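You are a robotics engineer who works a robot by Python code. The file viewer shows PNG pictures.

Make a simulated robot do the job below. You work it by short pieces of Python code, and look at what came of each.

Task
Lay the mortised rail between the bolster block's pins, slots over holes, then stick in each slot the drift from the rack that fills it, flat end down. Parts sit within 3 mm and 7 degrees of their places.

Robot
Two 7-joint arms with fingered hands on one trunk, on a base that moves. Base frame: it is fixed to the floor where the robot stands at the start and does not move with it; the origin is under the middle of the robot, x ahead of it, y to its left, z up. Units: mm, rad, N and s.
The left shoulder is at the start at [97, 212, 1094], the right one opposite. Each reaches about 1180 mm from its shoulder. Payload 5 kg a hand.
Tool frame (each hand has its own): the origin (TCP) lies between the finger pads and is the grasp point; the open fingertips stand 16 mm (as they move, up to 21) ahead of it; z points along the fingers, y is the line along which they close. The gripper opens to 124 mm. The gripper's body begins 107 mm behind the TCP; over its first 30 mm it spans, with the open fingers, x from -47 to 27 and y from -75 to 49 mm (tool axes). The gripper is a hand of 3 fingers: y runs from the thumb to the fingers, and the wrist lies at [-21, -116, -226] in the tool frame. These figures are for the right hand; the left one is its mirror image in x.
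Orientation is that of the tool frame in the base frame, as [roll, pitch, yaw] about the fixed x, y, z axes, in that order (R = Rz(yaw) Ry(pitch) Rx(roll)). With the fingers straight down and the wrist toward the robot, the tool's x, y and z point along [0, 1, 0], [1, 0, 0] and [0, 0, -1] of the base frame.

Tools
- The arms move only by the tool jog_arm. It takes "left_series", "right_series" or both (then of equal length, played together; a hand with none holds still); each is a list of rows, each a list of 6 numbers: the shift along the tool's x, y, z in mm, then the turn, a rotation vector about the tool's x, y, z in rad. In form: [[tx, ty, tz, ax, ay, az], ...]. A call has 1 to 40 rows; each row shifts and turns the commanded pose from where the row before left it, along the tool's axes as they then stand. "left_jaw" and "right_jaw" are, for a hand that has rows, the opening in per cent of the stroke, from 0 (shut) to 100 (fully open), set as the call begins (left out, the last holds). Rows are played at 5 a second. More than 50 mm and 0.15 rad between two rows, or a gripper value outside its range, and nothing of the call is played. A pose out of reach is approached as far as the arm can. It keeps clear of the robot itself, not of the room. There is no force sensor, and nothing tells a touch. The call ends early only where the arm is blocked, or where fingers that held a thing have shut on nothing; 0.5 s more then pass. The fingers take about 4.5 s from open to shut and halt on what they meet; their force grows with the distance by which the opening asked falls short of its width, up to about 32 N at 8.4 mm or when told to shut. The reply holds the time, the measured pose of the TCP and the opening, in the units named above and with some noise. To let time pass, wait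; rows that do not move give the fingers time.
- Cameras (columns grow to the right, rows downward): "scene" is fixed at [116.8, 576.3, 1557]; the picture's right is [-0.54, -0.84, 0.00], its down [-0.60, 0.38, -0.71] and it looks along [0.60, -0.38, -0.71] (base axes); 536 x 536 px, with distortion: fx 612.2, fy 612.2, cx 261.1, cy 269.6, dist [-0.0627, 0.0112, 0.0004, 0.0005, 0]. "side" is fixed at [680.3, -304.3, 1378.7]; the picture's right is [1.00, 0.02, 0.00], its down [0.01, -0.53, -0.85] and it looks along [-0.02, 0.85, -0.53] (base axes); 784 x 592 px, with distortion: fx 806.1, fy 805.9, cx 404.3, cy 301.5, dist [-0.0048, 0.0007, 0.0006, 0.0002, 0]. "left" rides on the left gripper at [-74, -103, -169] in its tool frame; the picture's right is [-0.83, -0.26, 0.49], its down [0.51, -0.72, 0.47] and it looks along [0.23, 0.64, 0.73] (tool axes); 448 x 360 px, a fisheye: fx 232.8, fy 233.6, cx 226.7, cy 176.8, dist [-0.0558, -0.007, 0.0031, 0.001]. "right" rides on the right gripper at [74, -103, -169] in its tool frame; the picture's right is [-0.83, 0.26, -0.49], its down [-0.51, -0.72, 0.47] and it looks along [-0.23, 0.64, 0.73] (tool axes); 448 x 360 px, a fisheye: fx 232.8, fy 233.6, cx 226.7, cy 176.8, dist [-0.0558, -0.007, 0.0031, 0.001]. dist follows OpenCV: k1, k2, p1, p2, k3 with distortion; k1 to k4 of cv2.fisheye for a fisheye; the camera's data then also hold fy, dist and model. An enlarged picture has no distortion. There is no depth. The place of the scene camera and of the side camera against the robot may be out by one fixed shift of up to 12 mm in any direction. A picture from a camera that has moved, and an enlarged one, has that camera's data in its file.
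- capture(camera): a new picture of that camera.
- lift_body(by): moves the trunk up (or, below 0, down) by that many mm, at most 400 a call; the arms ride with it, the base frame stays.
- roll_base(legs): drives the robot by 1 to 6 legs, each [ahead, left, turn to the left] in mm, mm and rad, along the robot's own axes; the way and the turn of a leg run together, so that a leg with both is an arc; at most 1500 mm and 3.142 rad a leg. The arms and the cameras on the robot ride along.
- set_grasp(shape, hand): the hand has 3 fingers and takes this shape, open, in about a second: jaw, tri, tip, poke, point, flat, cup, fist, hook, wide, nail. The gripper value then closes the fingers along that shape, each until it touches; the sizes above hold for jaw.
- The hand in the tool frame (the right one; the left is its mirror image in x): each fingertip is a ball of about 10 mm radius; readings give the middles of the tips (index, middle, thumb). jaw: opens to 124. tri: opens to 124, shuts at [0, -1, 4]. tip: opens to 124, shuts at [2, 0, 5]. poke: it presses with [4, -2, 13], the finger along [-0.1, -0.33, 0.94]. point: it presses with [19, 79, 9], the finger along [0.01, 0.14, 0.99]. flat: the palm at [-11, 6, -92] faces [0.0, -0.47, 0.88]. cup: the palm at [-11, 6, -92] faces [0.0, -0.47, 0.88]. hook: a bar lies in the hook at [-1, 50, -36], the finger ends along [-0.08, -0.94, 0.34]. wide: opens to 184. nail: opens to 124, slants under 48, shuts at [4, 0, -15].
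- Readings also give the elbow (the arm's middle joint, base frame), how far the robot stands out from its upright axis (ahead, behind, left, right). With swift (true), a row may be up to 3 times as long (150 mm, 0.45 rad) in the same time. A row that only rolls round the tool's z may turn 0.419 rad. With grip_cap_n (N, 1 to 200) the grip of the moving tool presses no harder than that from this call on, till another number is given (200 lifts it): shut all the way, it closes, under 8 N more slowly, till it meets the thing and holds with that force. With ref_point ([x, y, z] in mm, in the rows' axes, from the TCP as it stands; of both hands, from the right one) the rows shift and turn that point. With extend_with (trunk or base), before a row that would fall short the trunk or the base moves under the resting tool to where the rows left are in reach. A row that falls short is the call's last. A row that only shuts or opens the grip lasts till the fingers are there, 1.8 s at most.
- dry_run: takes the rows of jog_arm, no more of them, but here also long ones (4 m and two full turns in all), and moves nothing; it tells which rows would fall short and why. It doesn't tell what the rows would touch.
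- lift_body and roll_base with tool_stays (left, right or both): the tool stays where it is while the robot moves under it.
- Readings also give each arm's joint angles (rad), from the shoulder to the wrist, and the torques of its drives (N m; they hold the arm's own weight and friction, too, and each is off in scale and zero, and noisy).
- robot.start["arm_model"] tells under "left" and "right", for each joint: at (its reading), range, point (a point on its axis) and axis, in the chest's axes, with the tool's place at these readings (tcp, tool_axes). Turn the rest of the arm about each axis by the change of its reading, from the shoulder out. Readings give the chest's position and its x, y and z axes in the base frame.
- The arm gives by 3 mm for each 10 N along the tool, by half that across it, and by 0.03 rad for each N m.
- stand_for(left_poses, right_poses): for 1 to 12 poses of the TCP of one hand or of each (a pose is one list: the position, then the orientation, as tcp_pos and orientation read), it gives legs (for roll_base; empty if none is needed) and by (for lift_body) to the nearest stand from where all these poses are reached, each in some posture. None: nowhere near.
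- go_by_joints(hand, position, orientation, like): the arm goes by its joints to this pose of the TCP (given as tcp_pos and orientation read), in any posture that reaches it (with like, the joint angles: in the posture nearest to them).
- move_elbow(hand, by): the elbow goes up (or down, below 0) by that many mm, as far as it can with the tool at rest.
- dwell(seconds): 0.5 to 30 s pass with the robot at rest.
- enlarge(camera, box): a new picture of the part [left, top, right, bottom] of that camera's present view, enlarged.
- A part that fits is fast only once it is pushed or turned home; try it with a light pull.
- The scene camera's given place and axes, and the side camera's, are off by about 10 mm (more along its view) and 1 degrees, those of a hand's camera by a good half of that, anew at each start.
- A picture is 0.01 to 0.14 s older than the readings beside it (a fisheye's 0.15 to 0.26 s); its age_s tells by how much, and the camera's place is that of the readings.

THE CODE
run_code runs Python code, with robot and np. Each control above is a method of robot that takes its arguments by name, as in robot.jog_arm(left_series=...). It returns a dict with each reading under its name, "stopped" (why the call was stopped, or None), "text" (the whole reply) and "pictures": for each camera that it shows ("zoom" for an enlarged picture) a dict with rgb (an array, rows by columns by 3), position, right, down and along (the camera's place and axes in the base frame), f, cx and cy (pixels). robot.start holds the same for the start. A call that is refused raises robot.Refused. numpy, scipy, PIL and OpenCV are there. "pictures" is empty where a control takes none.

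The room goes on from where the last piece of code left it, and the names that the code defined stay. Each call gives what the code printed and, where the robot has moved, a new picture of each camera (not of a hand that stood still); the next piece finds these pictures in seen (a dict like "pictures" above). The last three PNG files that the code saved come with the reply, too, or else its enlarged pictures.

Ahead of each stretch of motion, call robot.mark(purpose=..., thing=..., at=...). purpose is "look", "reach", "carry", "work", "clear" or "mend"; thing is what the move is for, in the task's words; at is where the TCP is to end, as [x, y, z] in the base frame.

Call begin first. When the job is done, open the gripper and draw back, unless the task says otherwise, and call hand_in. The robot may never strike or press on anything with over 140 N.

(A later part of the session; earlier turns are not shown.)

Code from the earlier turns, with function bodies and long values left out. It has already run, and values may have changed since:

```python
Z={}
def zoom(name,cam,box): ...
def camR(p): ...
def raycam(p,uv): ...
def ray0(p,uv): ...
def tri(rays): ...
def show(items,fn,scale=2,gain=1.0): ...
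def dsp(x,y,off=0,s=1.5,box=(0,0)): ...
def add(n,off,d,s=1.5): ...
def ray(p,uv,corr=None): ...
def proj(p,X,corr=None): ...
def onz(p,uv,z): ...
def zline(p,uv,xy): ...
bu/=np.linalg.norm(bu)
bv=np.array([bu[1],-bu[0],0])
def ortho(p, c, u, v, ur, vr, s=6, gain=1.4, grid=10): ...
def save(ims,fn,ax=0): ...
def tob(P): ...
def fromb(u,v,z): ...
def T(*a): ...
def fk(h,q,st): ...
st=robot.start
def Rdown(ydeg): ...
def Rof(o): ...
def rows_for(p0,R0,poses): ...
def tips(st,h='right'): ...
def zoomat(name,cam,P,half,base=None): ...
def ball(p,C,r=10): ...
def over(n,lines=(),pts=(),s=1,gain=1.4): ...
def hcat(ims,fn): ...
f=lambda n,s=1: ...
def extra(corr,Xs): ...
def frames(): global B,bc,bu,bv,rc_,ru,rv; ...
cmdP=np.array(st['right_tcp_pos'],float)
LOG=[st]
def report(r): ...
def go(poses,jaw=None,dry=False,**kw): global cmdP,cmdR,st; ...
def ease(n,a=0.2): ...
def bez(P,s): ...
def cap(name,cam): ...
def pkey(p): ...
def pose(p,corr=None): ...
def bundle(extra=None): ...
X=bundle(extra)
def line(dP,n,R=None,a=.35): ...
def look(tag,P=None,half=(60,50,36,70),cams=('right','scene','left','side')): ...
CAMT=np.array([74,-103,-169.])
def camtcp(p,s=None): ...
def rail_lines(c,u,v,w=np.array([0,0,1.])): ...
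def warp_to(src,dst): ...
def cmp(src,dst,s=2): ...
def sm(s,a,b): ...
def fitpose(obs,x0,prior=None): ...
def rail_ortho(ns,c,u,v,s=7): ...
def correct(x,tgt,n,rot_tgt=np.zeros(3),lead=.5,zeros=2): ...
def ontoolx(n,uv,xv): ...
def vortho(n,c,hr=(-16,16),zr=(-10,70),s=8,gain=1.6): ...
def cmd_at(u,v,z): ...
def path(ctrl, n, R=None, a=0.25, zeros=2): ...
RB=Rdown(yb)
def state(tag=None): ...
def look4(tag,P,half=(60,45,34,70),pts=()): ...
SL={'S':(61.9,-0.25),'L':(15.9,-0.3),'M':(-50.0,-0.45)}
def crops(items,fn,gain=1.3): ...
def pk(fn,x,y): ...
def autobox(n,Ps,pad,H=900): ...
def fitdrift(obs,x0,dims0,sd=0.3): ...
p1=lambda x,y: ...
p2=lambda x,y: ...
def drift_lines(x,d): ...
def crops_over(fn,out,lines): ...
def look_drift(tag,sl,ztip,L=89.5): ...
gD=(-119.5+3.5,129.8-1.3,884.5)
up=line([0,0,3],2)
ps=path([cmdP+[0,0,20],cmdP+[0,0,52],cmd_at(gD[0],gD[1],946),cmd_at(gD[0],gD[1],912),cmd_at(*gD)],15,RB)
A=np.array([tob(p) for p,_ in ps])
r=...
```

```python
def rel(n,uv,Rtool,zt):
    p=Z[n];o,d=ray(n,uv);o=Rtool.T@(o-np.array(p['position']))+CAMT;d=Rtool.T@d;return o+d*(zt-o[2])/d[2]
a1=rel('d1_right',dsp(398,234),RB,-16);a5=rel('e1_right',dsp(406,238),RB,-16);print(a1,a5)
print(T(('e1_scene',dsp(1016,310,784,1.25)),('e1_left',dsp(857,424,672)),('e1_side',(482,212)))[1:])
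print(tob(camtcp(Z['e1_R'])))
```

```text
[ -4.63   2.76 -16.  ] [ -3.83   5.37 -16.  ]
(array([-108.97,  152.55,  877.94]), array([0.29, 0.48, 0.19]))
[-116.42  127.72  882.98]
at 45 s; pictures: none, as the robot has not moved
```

```python
ps=line(0.3*bu+0.7*bv,1)
r=go(ps+[ps[-1]]*2,jaw=0,grip_cap_n=14)
look4('e2',X['D5']-[0,0,25])
hcat([cmp('e1_side','e2_side',1),cmp('e1_scene','e2_scene',1.2)],'v3.png')
```

```text
rows 3 max 0.8 0.0
t 48.7 stopped None tcp [805.7 246.7 882.9] err [ 0.33 -0.33 -1.9 ] roterr deg [-0.13  0.17  0.26]
 gap 8.9 [[9.4, 12.1, 5.1], [-16.3, 13.8, 5.1], [-0.6, -16.4, 3.3]] 
 q [2.215, 0.131, -1.564, 1.485, 1.033, -1.244, 1.075] tau [36.59, -1.11, 22.19, -0.36, -0.93, 0.73, 0.05] elbow [578.0, -239.6, 1106.6] chest [81.8, -0.4, 1106.2] [1.4, -0.7, 0.002]
tips  [[-107.37  140.23  877.75]
 [-133.07  142.05  877.77]
 [-117.5   111.79  879.66]]
tcp: fk [-118.35  128.74  884.08] read [-116.82  128.19  882.9 ] cmd [-116.4  128.   884.8]
at 49 s; pictures: scene, right, side, v1.png, v2.png, v3.png
```

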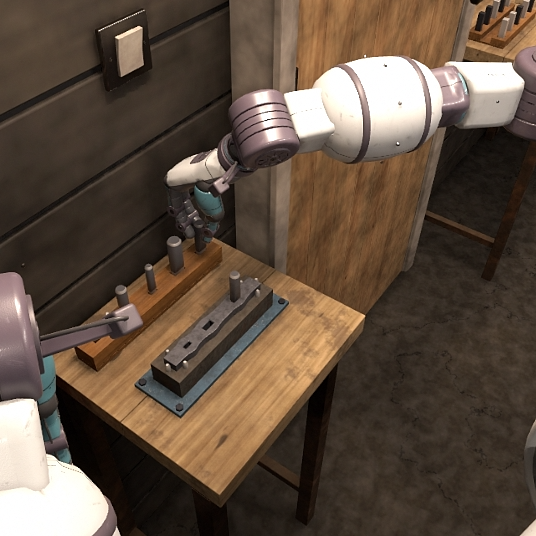

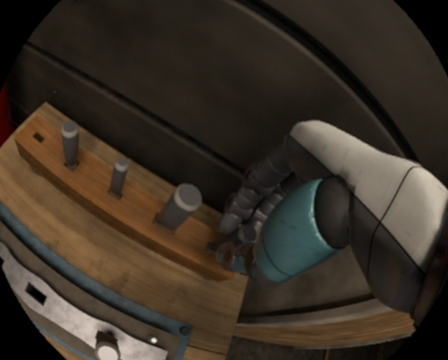

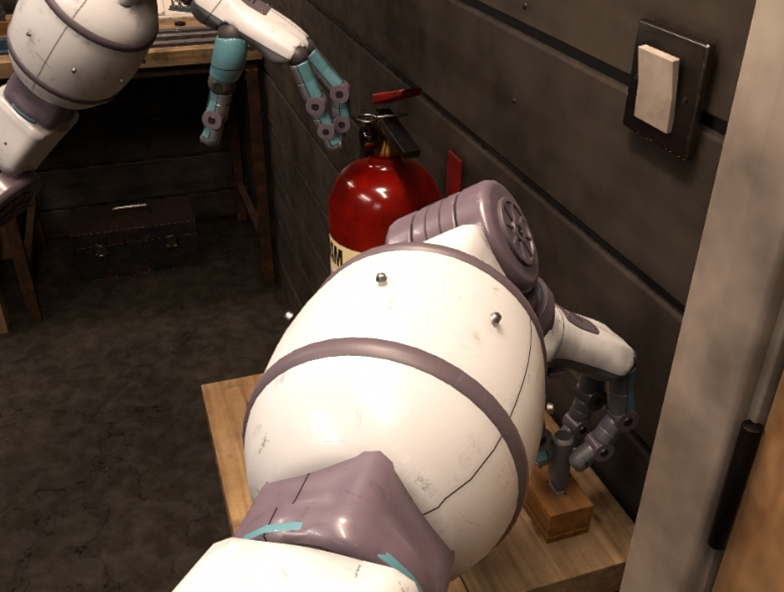

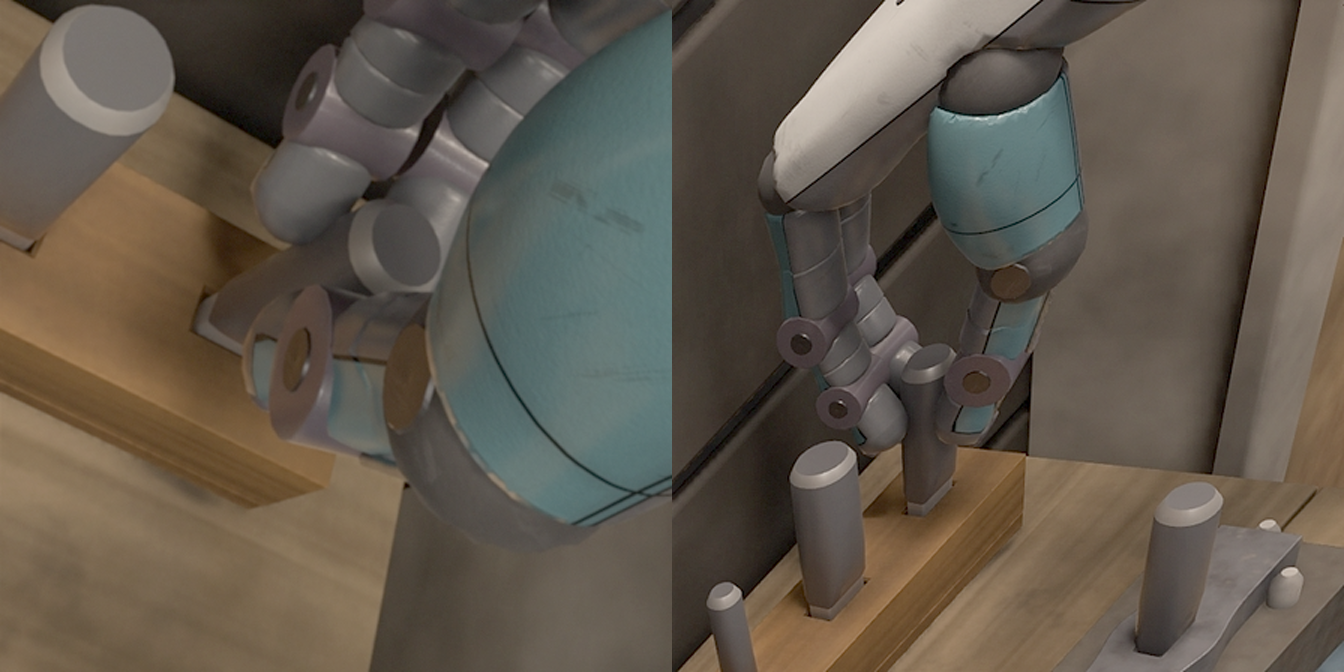

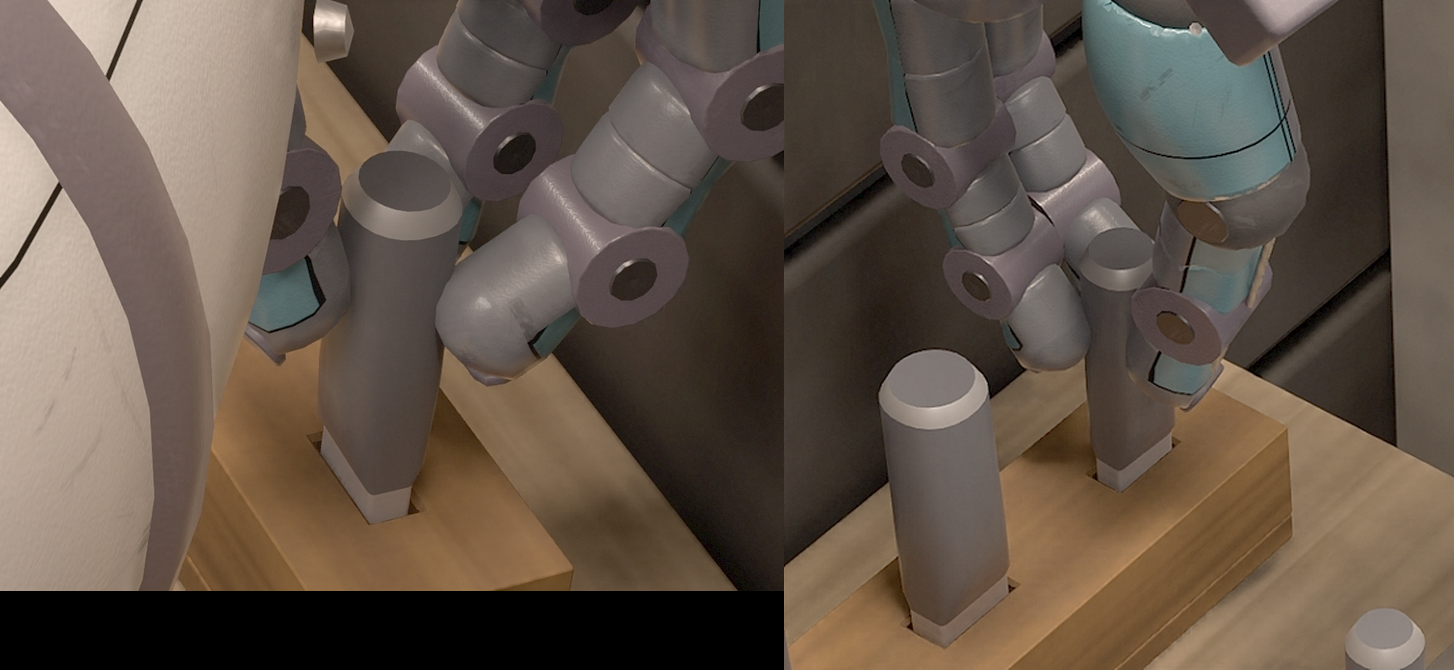

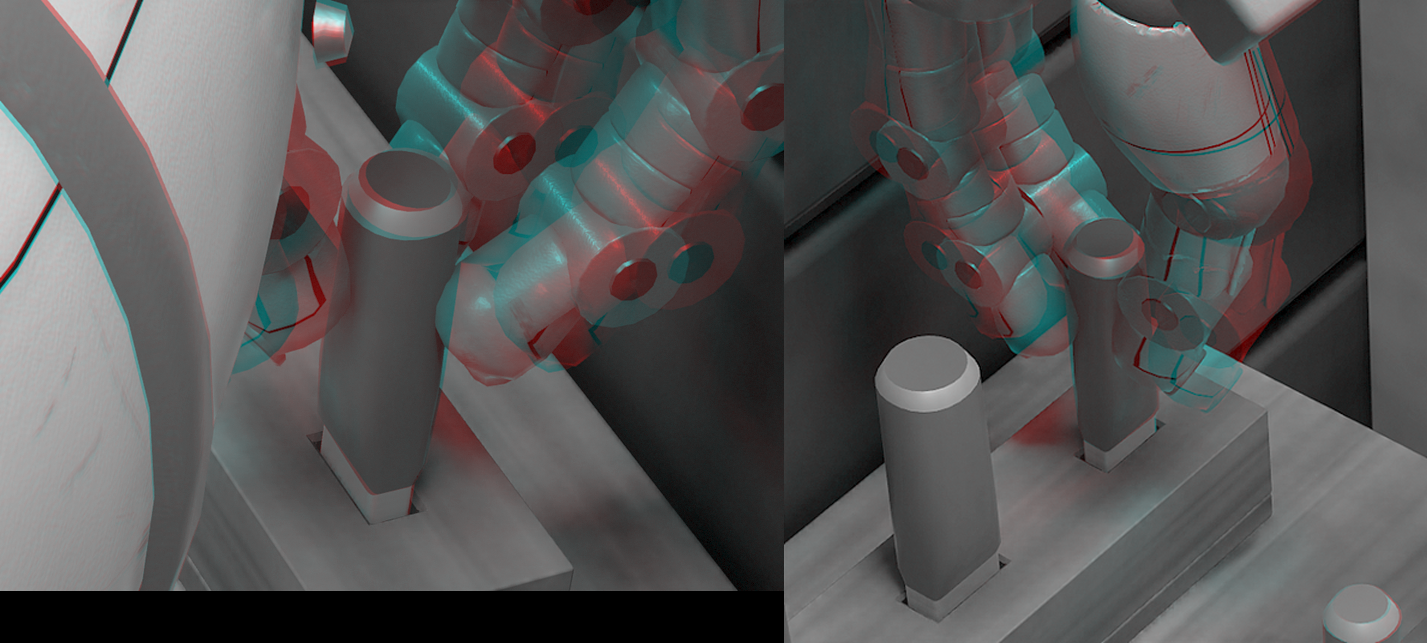

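```python
c0=tob(cmdP);du=c0[0]+119.7-0.8;dv=c0[1]-129.3-0.8
end=(SL['L'][0]+du,SL['L'][1]+dv,c0[2]+62)
ps=path([cmdP+[0,0,22],cmdP+[0,0,68],fromb(end[0]-50,end[1]+48,c0[2]+72),fromb(*end)],21,a=.3)
print(np.array([tob(p) for p,_ in ps])[[3,5,6,7,10,15,-1]])
if go(ps,dry=True):
    robot.mark(purpose='carry',thing='large drift',at=[float(v) for v in fromb(end[0],end[1]+1,901)])
    r=go(ps)
    look_drift('e3',SL['L'],871,L=92)
```

```text
[[-116.4   128.    912.06]
 [-114.17  125.83  939.25]
 [-105.58  117.49  947.68]
 [ -95.39  107.58  951.78]
 [ -63.64   76.74  955.11]
 [ -10.66   25.54  951.68]
 [  18.4    -2.4   946.8 ]]
rows 23 max 14.8 0.0
every row is in reach
right fingertips at the last pose, as now bent (base frame): [[645.0, 339.0, 942.0], [654.0, 316.0, 942.0], [622.0, 320.0, 944.0]]
rows 23 max 14.8 0.0
t 56.0 stopped None tcp [637.4 325.9 947.1] err [ 2.18 -0.04  0.3 ] roterr deg [-0.15  0.22  0.2 ]
 gap 9.9 [[9.7, 12.3, 4.2], [-15.3, 12.6, 4.9], [-0.6, -16.4, 3.3]] 
 q [2.32, 0.002, -1.525, 1.726, 1.072, -1.466, 1.382] tau [33.02, 1.97, 22.49, -1.36, -1.56, 0.63, 0.12] elbow [573.8, -177.8, 1157.1] chest [81.8, -0.5, 1106.5] [1.4, -0.7, 0.002]
tips  [[ 27.32  11.86 942.83]
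 [  2.32  12.25 942.16]
 [ 16.92 -16.8  943.88]]
tcp: fk [ 16.8   -0.09 946.31] read [ 17.58  -0.38 947.1 ] cmd [ 18.4  -2.4 946.8]
at 56 s; pictures: scene, right, side, v1.png, v2.png
```

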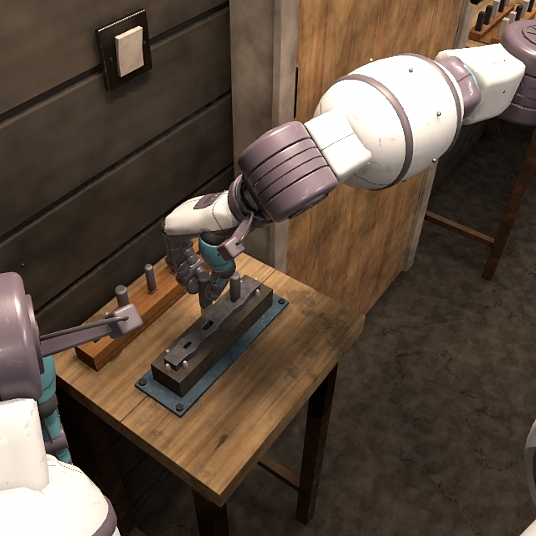

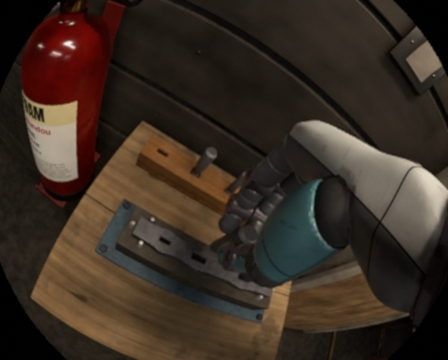

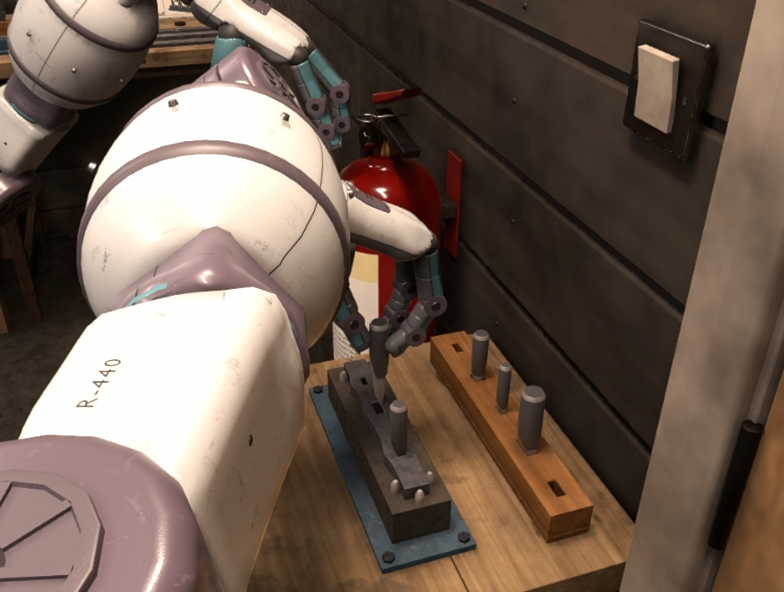

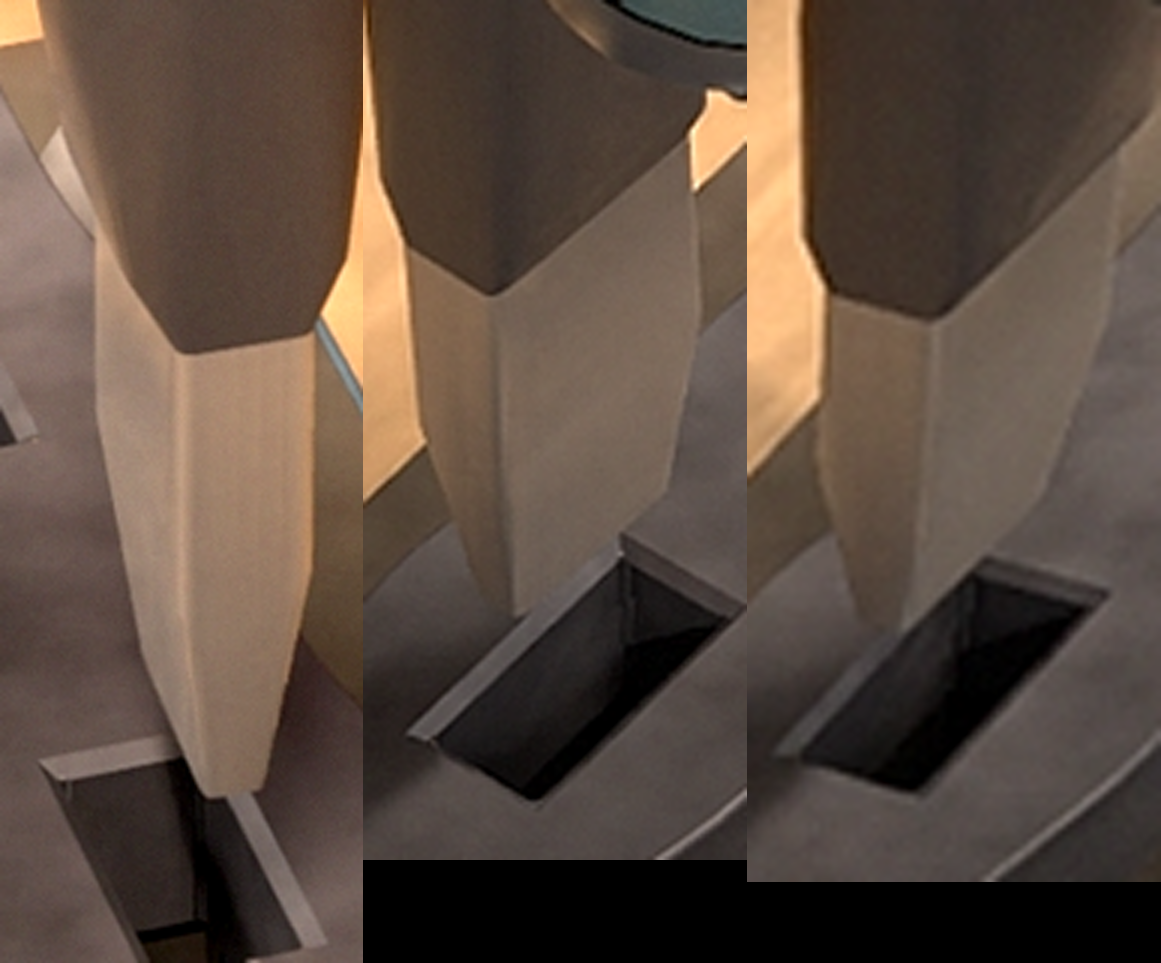

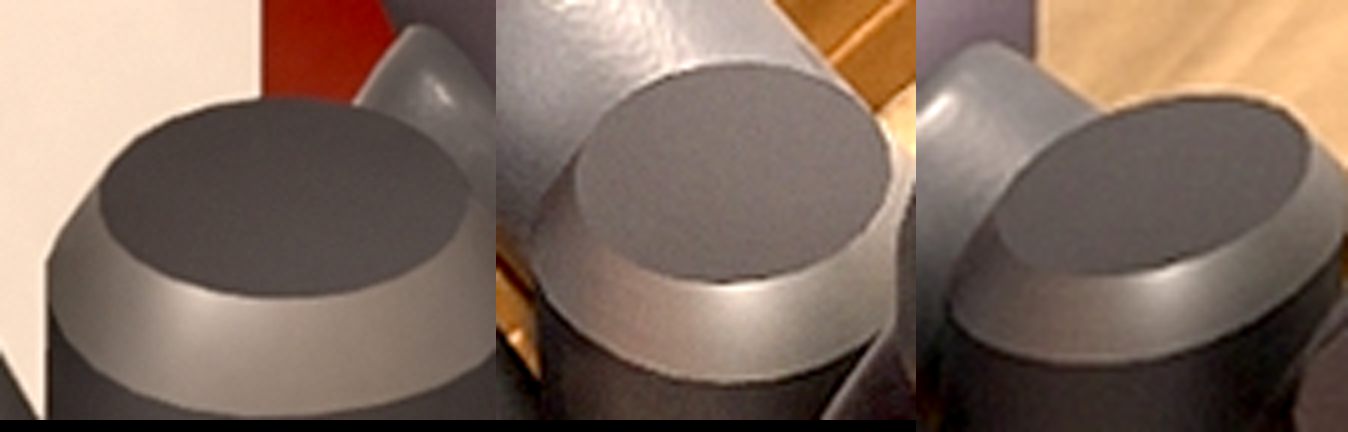

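```python
obs=[(p1(207,798),'t--'),(p1(264,789),'t-+'),(p1(143,660),'t+-'),(p1(183,355),'s--'),(p1(313,331),'s-+'),
(p1(515,617),'t+-'),(p1(478,595),'t++'),(p1(668,489),'t--'),(p1(494,297),'s+-'),(p1(409,246),'s++'),(p1(688,137),'s--'),
(p1(902,631),'t+-'),(p1(857,619),'t++'),(p1(1042,497),'t--'),(p1(934,321),'s+-'),(p1(830,292),'s++'),
(p2(286,198),'top'),(p2(733,172),'top'),(p2(1151,186),'top')]
x,dL=fitdrift(obs,np.r_[SL['L'],871,0,0,0],np.array([6.5,1.5,8.7,3.7,35,92]))
print(T(p1(38,761),p1(535,811))[1:],T(p1(328,943),p1(621,531),p1(983,553))[1:],tob(onz(*p1(406,737),860.3)),tob(onz(*p1(1113,592),860.3)))
crops_over('v1.png','v3.png',drift_lines(x,dL))
```

```text
tip(u,v,z) [ 14.47   0.48 870.76] rot [ 0.08 -0.56  2.73] dims [ 6.74  1.62  8.49  3.56 32.57 92.64] top [ 13.57   0.33 963.39] 
res [0.15 0.09 0.52 0.07 0.23 0.31 0.17 0.18 0.03 0.32 0.16 0.18 0.09 0.08 0.15 0.02 0.11 0.1  0.08]
(array([ 26.24,  -5.57, 860.53]), array([0.15, 0.15])) (array([  5.53,   4.4 , 860.61]), array([0.37, 0.4 , 0.73])) [ 26.3    4.96 860.3 ] [  5.49  -5.3  860.3 ]
at 56 s; pictures: v3.png
```

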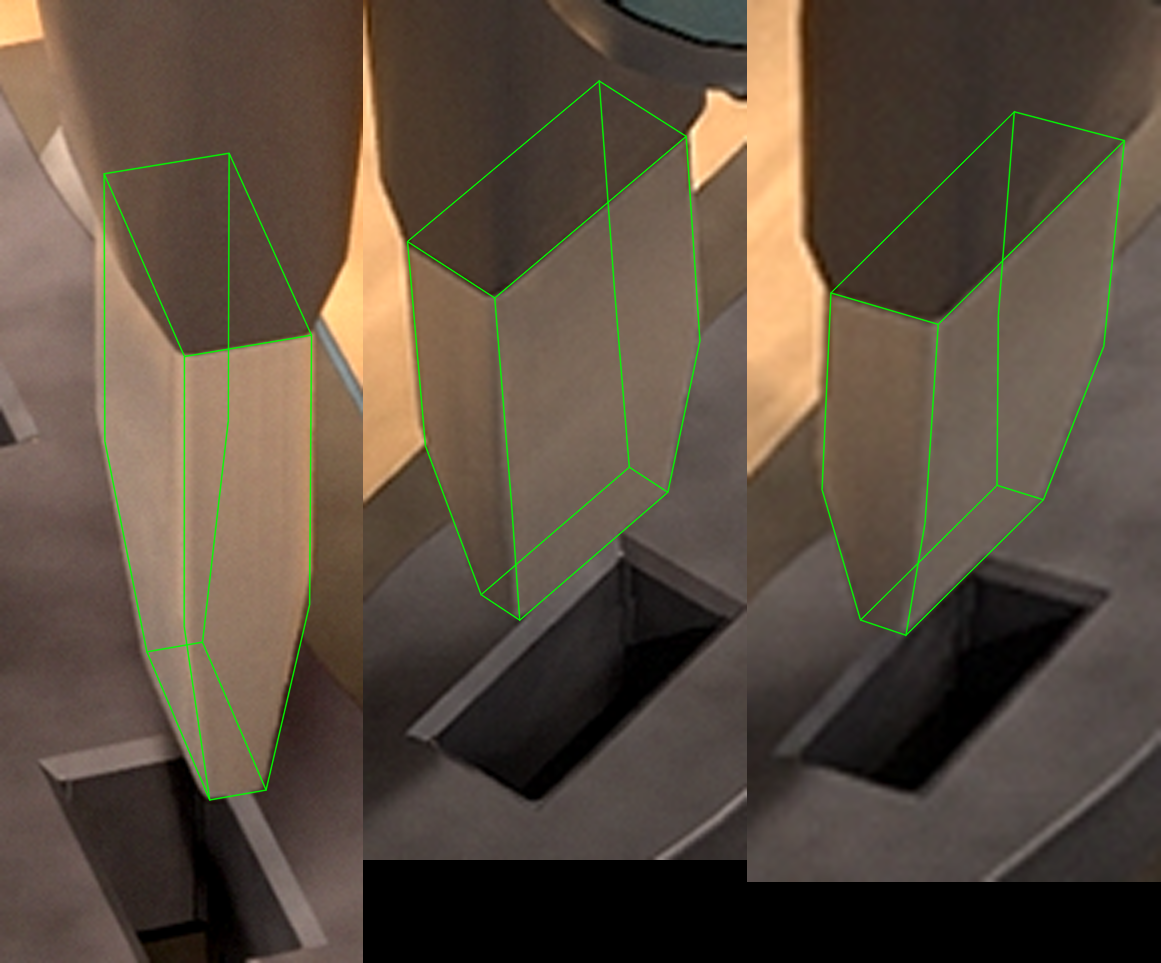

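```python
SL['L']=(15.9,-0.45)
x[5]=np.radians(3.0)
robot.mark(purpose='work',thing='large drift',at=[float(v) for v in cmdP+[0,0,826-x[2]]])
ps=correct(x,(*SL['L'],823.2),14,lead=.18)
r=go(ps)
look_drift('e4',SL['L'],826,L=92.6)
```

```text
rows 16 max 4.5 0.02
t 59.5 stopped None tcp [634.2 327.7 900.8] err [0.67 0.26 1.6 ] roterr deg [ 0.09 -0.1  -0.22]
 gap 9.9 [[9.7, 12.3, 4.2], [-15.3, 12.6, 4.9], [-0.6, -16.4, 3.3]] 
 q [2.272, 0.007, -1.573, 1.745, 1.012, -1.415, 1.374] tau [30.62, -0.9, 21.24, 0.9, -0.75, 0.26, -0.07] elbow [575.4, -181.1, 1130.7] chest [81.9, -0.5, 1105.7] [1.4, -0.7, 0.002]
tips  [[ 30.66   9.1  896.52]
 [  5.7   10.61 896.05]
 [ 18.99 -19.07 897.5 ]]
tcp: fk [ 18.92  -1.84 901.09] read [ 20.41  -2.72 900.8 ] cmd [ 20.42  -3.44 899.2 ]
at 60 s; pictures: scene, right, side, v1.png, v2.png
```

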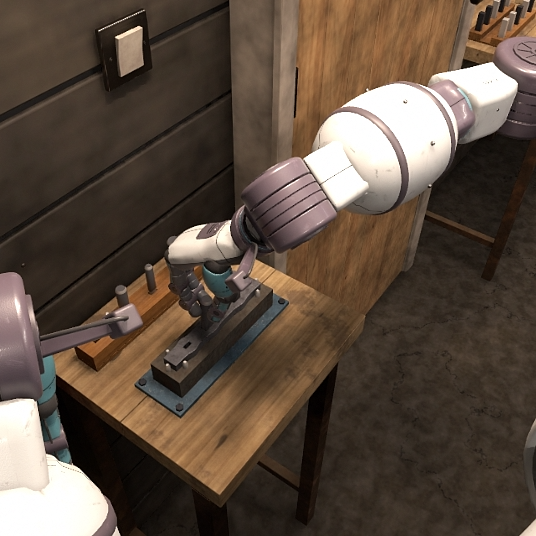

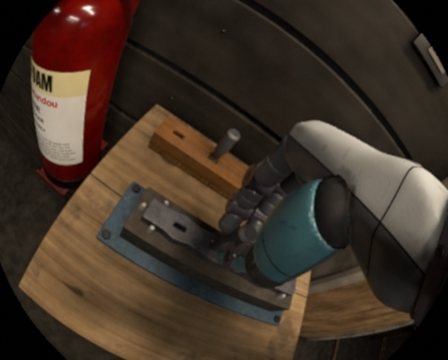

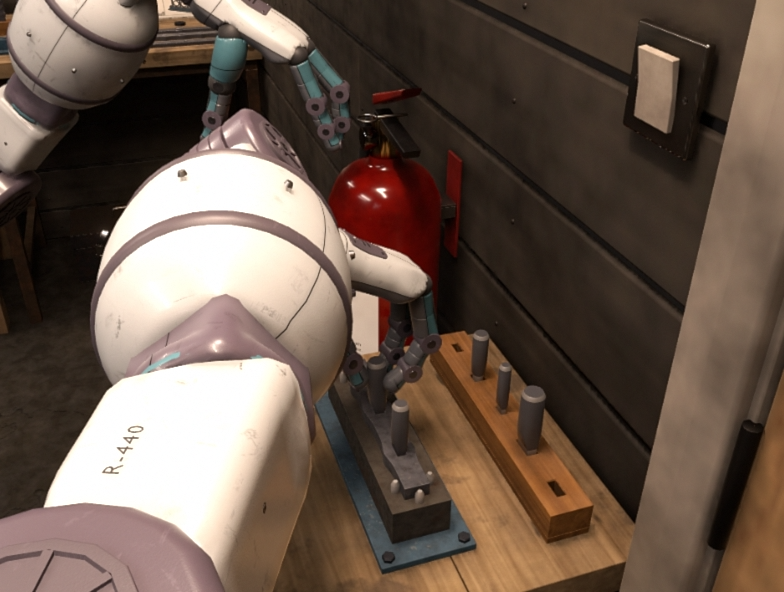

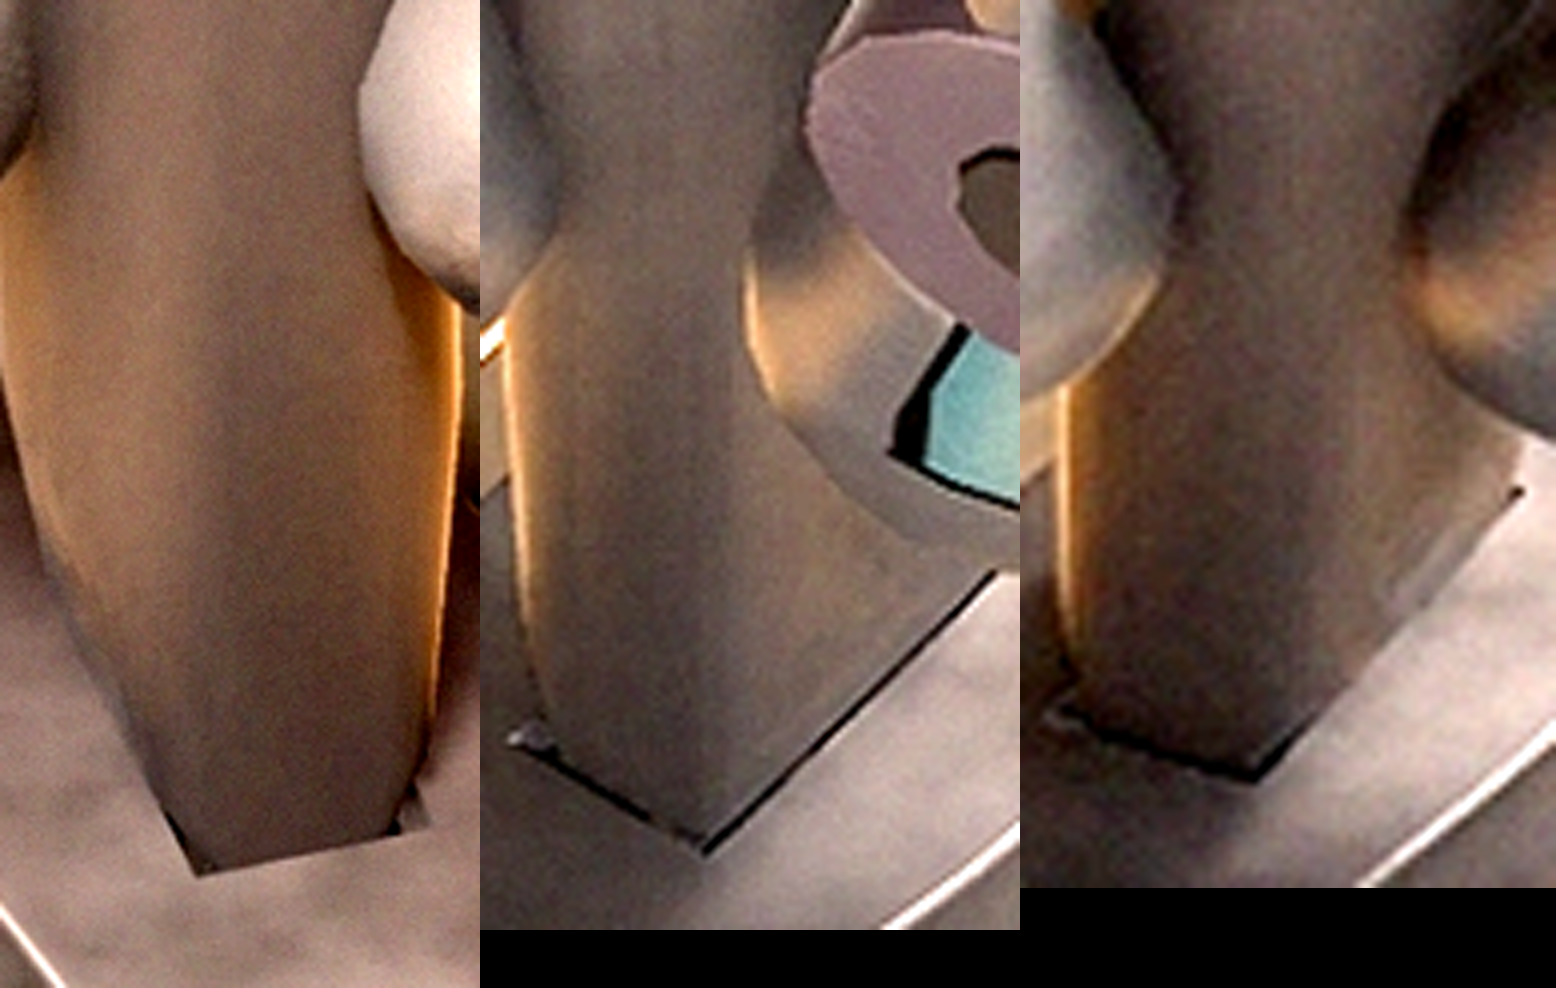

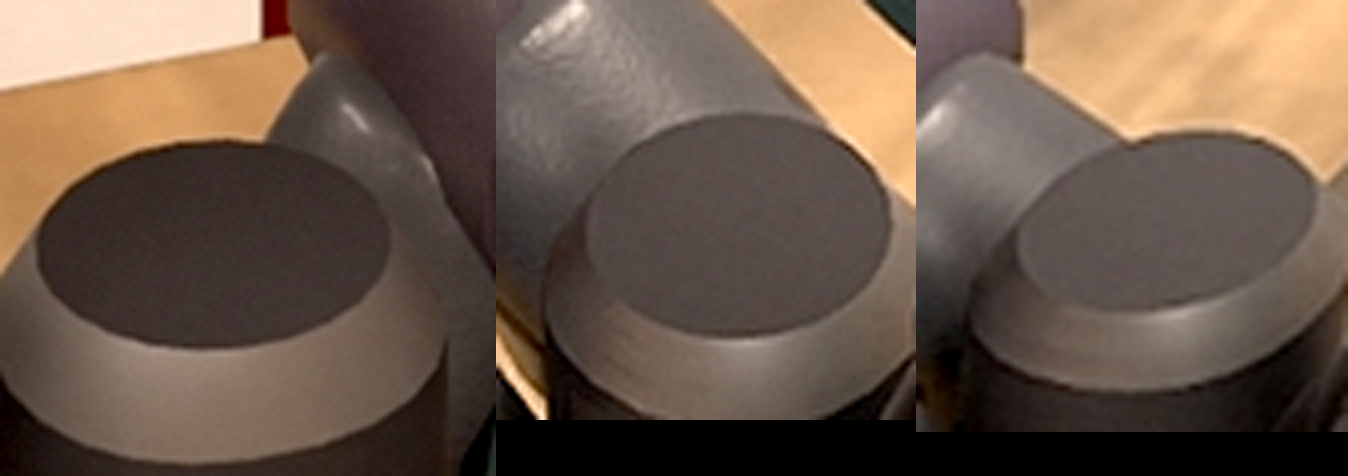

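```python
print('top now',T(p2(215,245),p2(739,225),p2(1167,222))[1:])
robot.mark(purpose='clear',thing='large drift',at=[float(v) for v in cmdP+[0,0,2]])
up=line([0,0,2],2)
r=go(up+[up[-1]],jaw=24)
if r['right_finger_gap']>20:
    robot.mark(purpose='reach',thing='small drift',at=[float(v) for v in fromb(-2,130,885)])
    ps=path([cmdP+[0,0,22],cmdP+[0,0,54],fromb(12,45,955)],8,RB,a=.35,zeros=0)
    print(np.array([tob(p) for p,_ in ps]))
    r=go(ps)
    r=robot.set_grasp(shape='tip',hand='right');st=r;LOG.append(r);report(r)
    look4('f0',np.array(st['right_tcp_pos'])+[0,0,30],half=(110,75,60,110),pts=tips(st))
```

```text
top now (array([ 15.62,  -1.96, 918.57]), array([0.1 , 0.12, 0.02]))
rows 3 max 1.0 0.0
t 60.9 stopped None tcp [634.2 325.3 901.4] err [ 0.67 -2.14  0.2 ] roterr deg [ 0.06 -0.04 -0.22]
 gap 25.9 [[8.9, 22.2, 5.7], [-16.0, 22.9, 5.1], [0.4, -22.8, 2.2]] 
 q [2.272, 0.009, -1.571, 1.749, 1.014, -1.417, 1.374] tau [31.09, 0.49, 21.35, 0.24, -1.47, 0.3, 0.21] elbow [574.0, -178.6, 1132.4] chest [81.4, 1.2, 1105.4] [1.4, -0.7, 0.002]
[[ 20.42  -3.44 905.51]
 [ 20.42  -3.44 917.11]
 [ 20.42  -3.44 932.45]
 [ 19.77   0.28 946.83]
 [ 17.32  14.35 952.64]
 [ 14.72  29.33 954.56]
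 [ 12.74  40.76 954.99]
 [ 12.    45.   955.  ]]
rows 8 max 15.4 0.015
t 62.9 stopped None tcp [683.1 334.8 955.2] err [ 1.34 -2.21  0.2 ] roterr deg [-0.39  0.07  0.03]
 gap 31.9 [[9.5, 25.1, 5.0], [-15.9, 23.9, 3.5], [-1.0, -25.6, 3.1]] 
 q [2.323, -0.017, -1.52, 1.599, 1.086, -1.424, 1.285] tau [33.34, 2.21, 22.33, -0.23, -1.42, 0.76, 0.24] elbow [571.9, -169.3, 1155.5] chest [81.5, 1.2, 1105.3] [1.4, -0.7, 0.002]
t 63.8 stopped None tcp [683.  334.7 955.2] err [ 1.24 -2.31  0.2 ] roterr deg [-0.27  0.06 -0.03]
 gap 123.1 [[1.6, 70.4, 3.5], [-13.0, -3.9, -54.5], [1.2, -71.0, 3.0]] 
 q [2.325, -0.017, -1.52, 1.6, 1.084, -1.424, 1.286] tau [33.49, 2.34, 22.66, -1.59, -1.3, 0.73, 0.12] elbow [571.9, -169.3, 1155.5] chest [81.5, 1.2, 1105.3] [1.4, -0.7, 0.002]
tips  [[  10.95  115.72  951.51]
 [  -3.38   41.57 1009.76]
 [  10.63  -25.68  952.38]]
tcp: fk [ 10.    47.05 955.65] read [  9.4   45.33 955.2 ] cmd [ 12.  45. 955.]
at 64 s; pictures: scene, right, side, v1.png, v2.png
```

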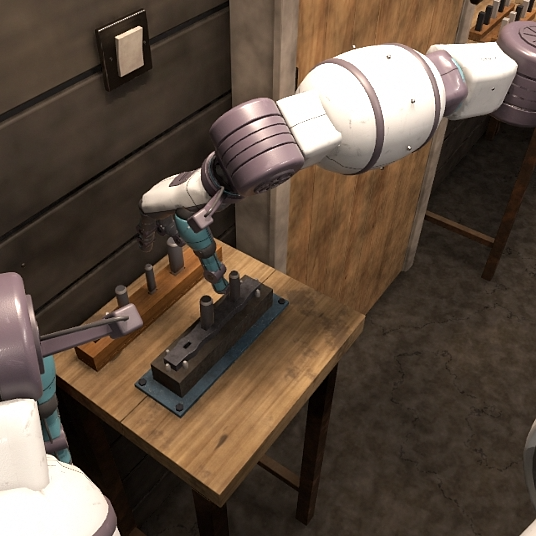

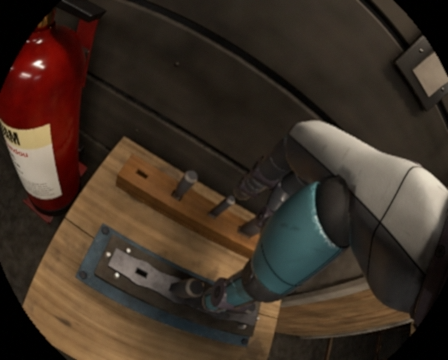

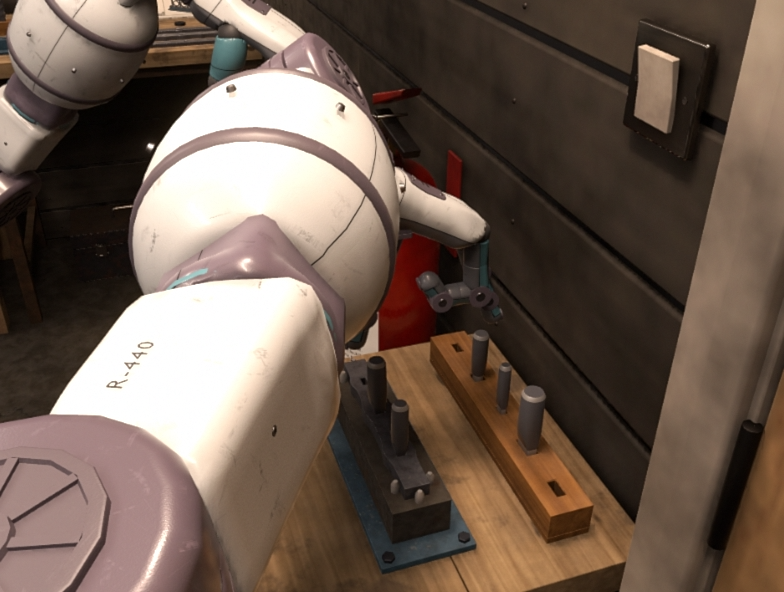

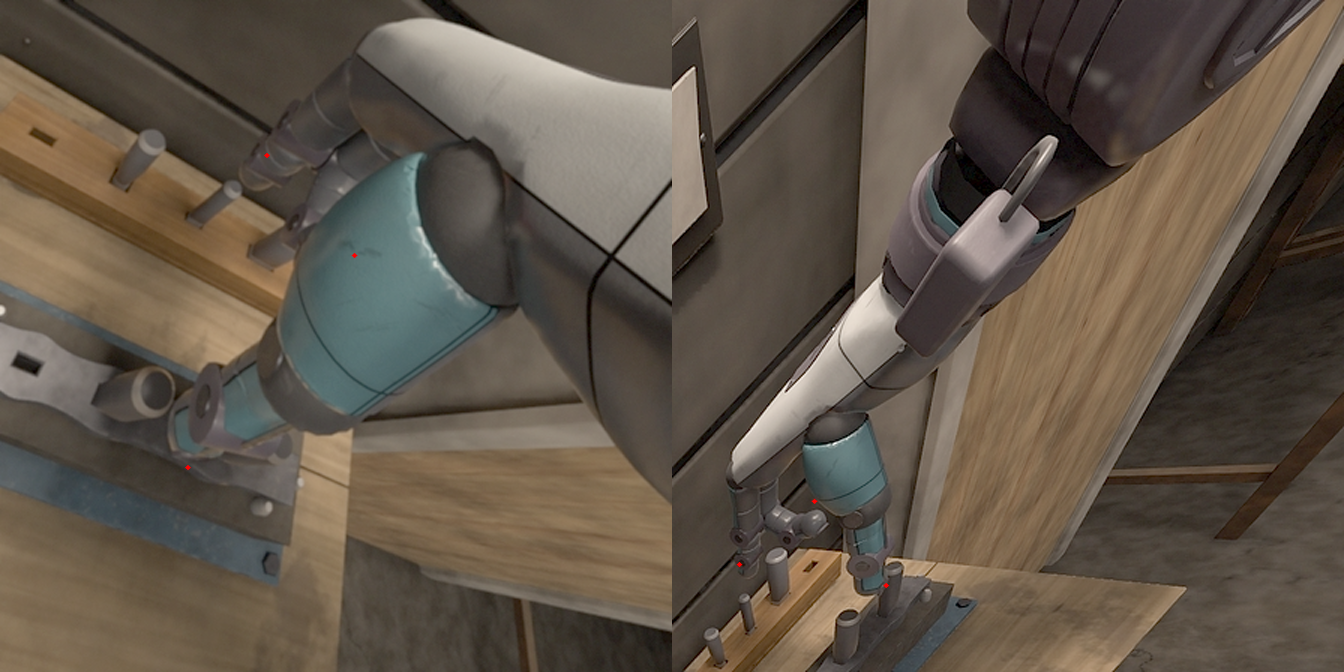

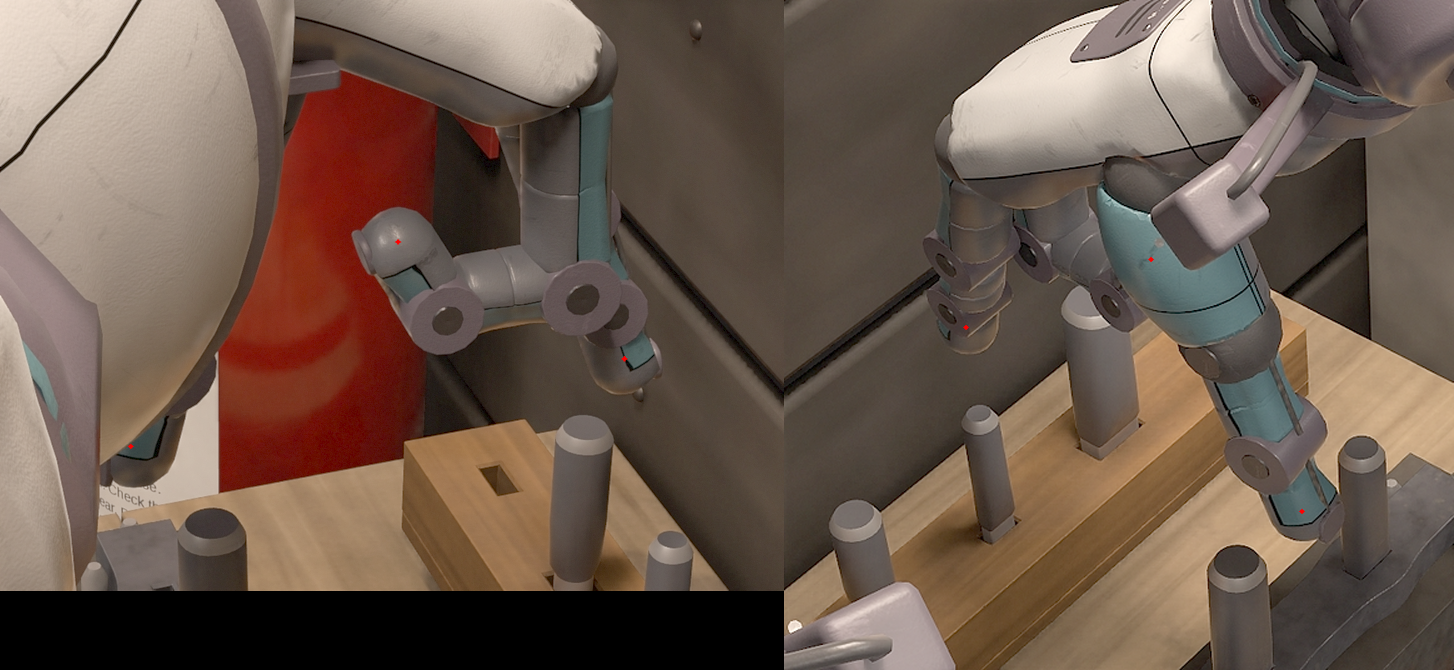

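```python
OFF=np.array([-0.6,1.0,-0.8])
gD=(-0.12-1.7,130.3,882.5)
ps=path([cmd_at(gD[0]+5,100,950),cmd_at(gD[0],gD[1],938),cmd_at(gD[0],gD[1],908),cmd_at(*gD)],18,RB,a=.3)
print(np.array([tob(p) for p,_ in ps]))
if go(ps,dry=True):
    r=go(ps,jaw=22)
    look4('f1',X['D3']-[0,0,20],half=(50,45,30,66),pts=tips(st));print(tob(camtcp(Z['f1_R'])))
```

```text
[[ 11.79  46.41 954.89]
 [ 11.16  50.53 954.56]
 [ 10.17  56.99 954.  ]
 [  8.91  65.27 953.23]
 [  7.47  74.65 952.23]
 [  5.97  84.34 951.04]
 [  4.48  94.   949.62]
 [  2.97 103.6  947.81]
 [  1.47 113.01 945.23]
 [  0.05 121.58 940.63]
 [ -0.93 127.55 932.95]
 [ -1.22 129.3  923.3 ]
 [ -1.22 129.3  913.42]
 [ -1.22 129.3  903.88]
 [ -1.22 129.3  895.47]
 [ -1.22 129.3  888.91]
 [ -1.22 129.3  884.73]
 [ -1.22 129.3  883.3 ]
 [ -1.22 129.3  883.3 ]
 [ -1.22 129.3  883.3 ]]
rows 20 max 9.9 0.0
every row is in reach
right fingertips at the last pose, as now bent (base frame): [[832.0, 381.0, 880.0], [768.0, 341.0, 937.0], [700.0, 330.0, 881.0]]
rows 20 max 9.9 0.0
t 68.0 stopped None tcp [767.  352.9 882.9] err [ 1.83 -2.07 -0.4 ] roterr deg [-0.27  0.06 -0.03]
 gap 26.0 [[2.2, 22.9, 5.6], [-12.0, -3.6, -56.5], [0.2, -23.7, 4.2]] 
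 q [2.229, -0.077, -1.583, 1.358, 1.023, -1.274, 1.157] tau [35.47, -0.78, 21.95, -0.09, -1.33, 0.76, -0.05] elbow [572.0, -139.7, 1113.0] chest [82.2, -0.7, 1106.8] [1.4, -0.7, 0.002]
tips  [[ -1.65 153.15 877.23]
 [-15.58 126.8  939.46]
 [ -3.62 106.55 878.76]]
tcp: fk [ -4.   131.6  883.28] read [ -3.81 130.26 882.9 ] cmd [ -1.22 129.3  883.3 ]
[ -1.71 130.14 882.53]
at 68 s; pictures: scene, right, side, v1.png, v2.png
```

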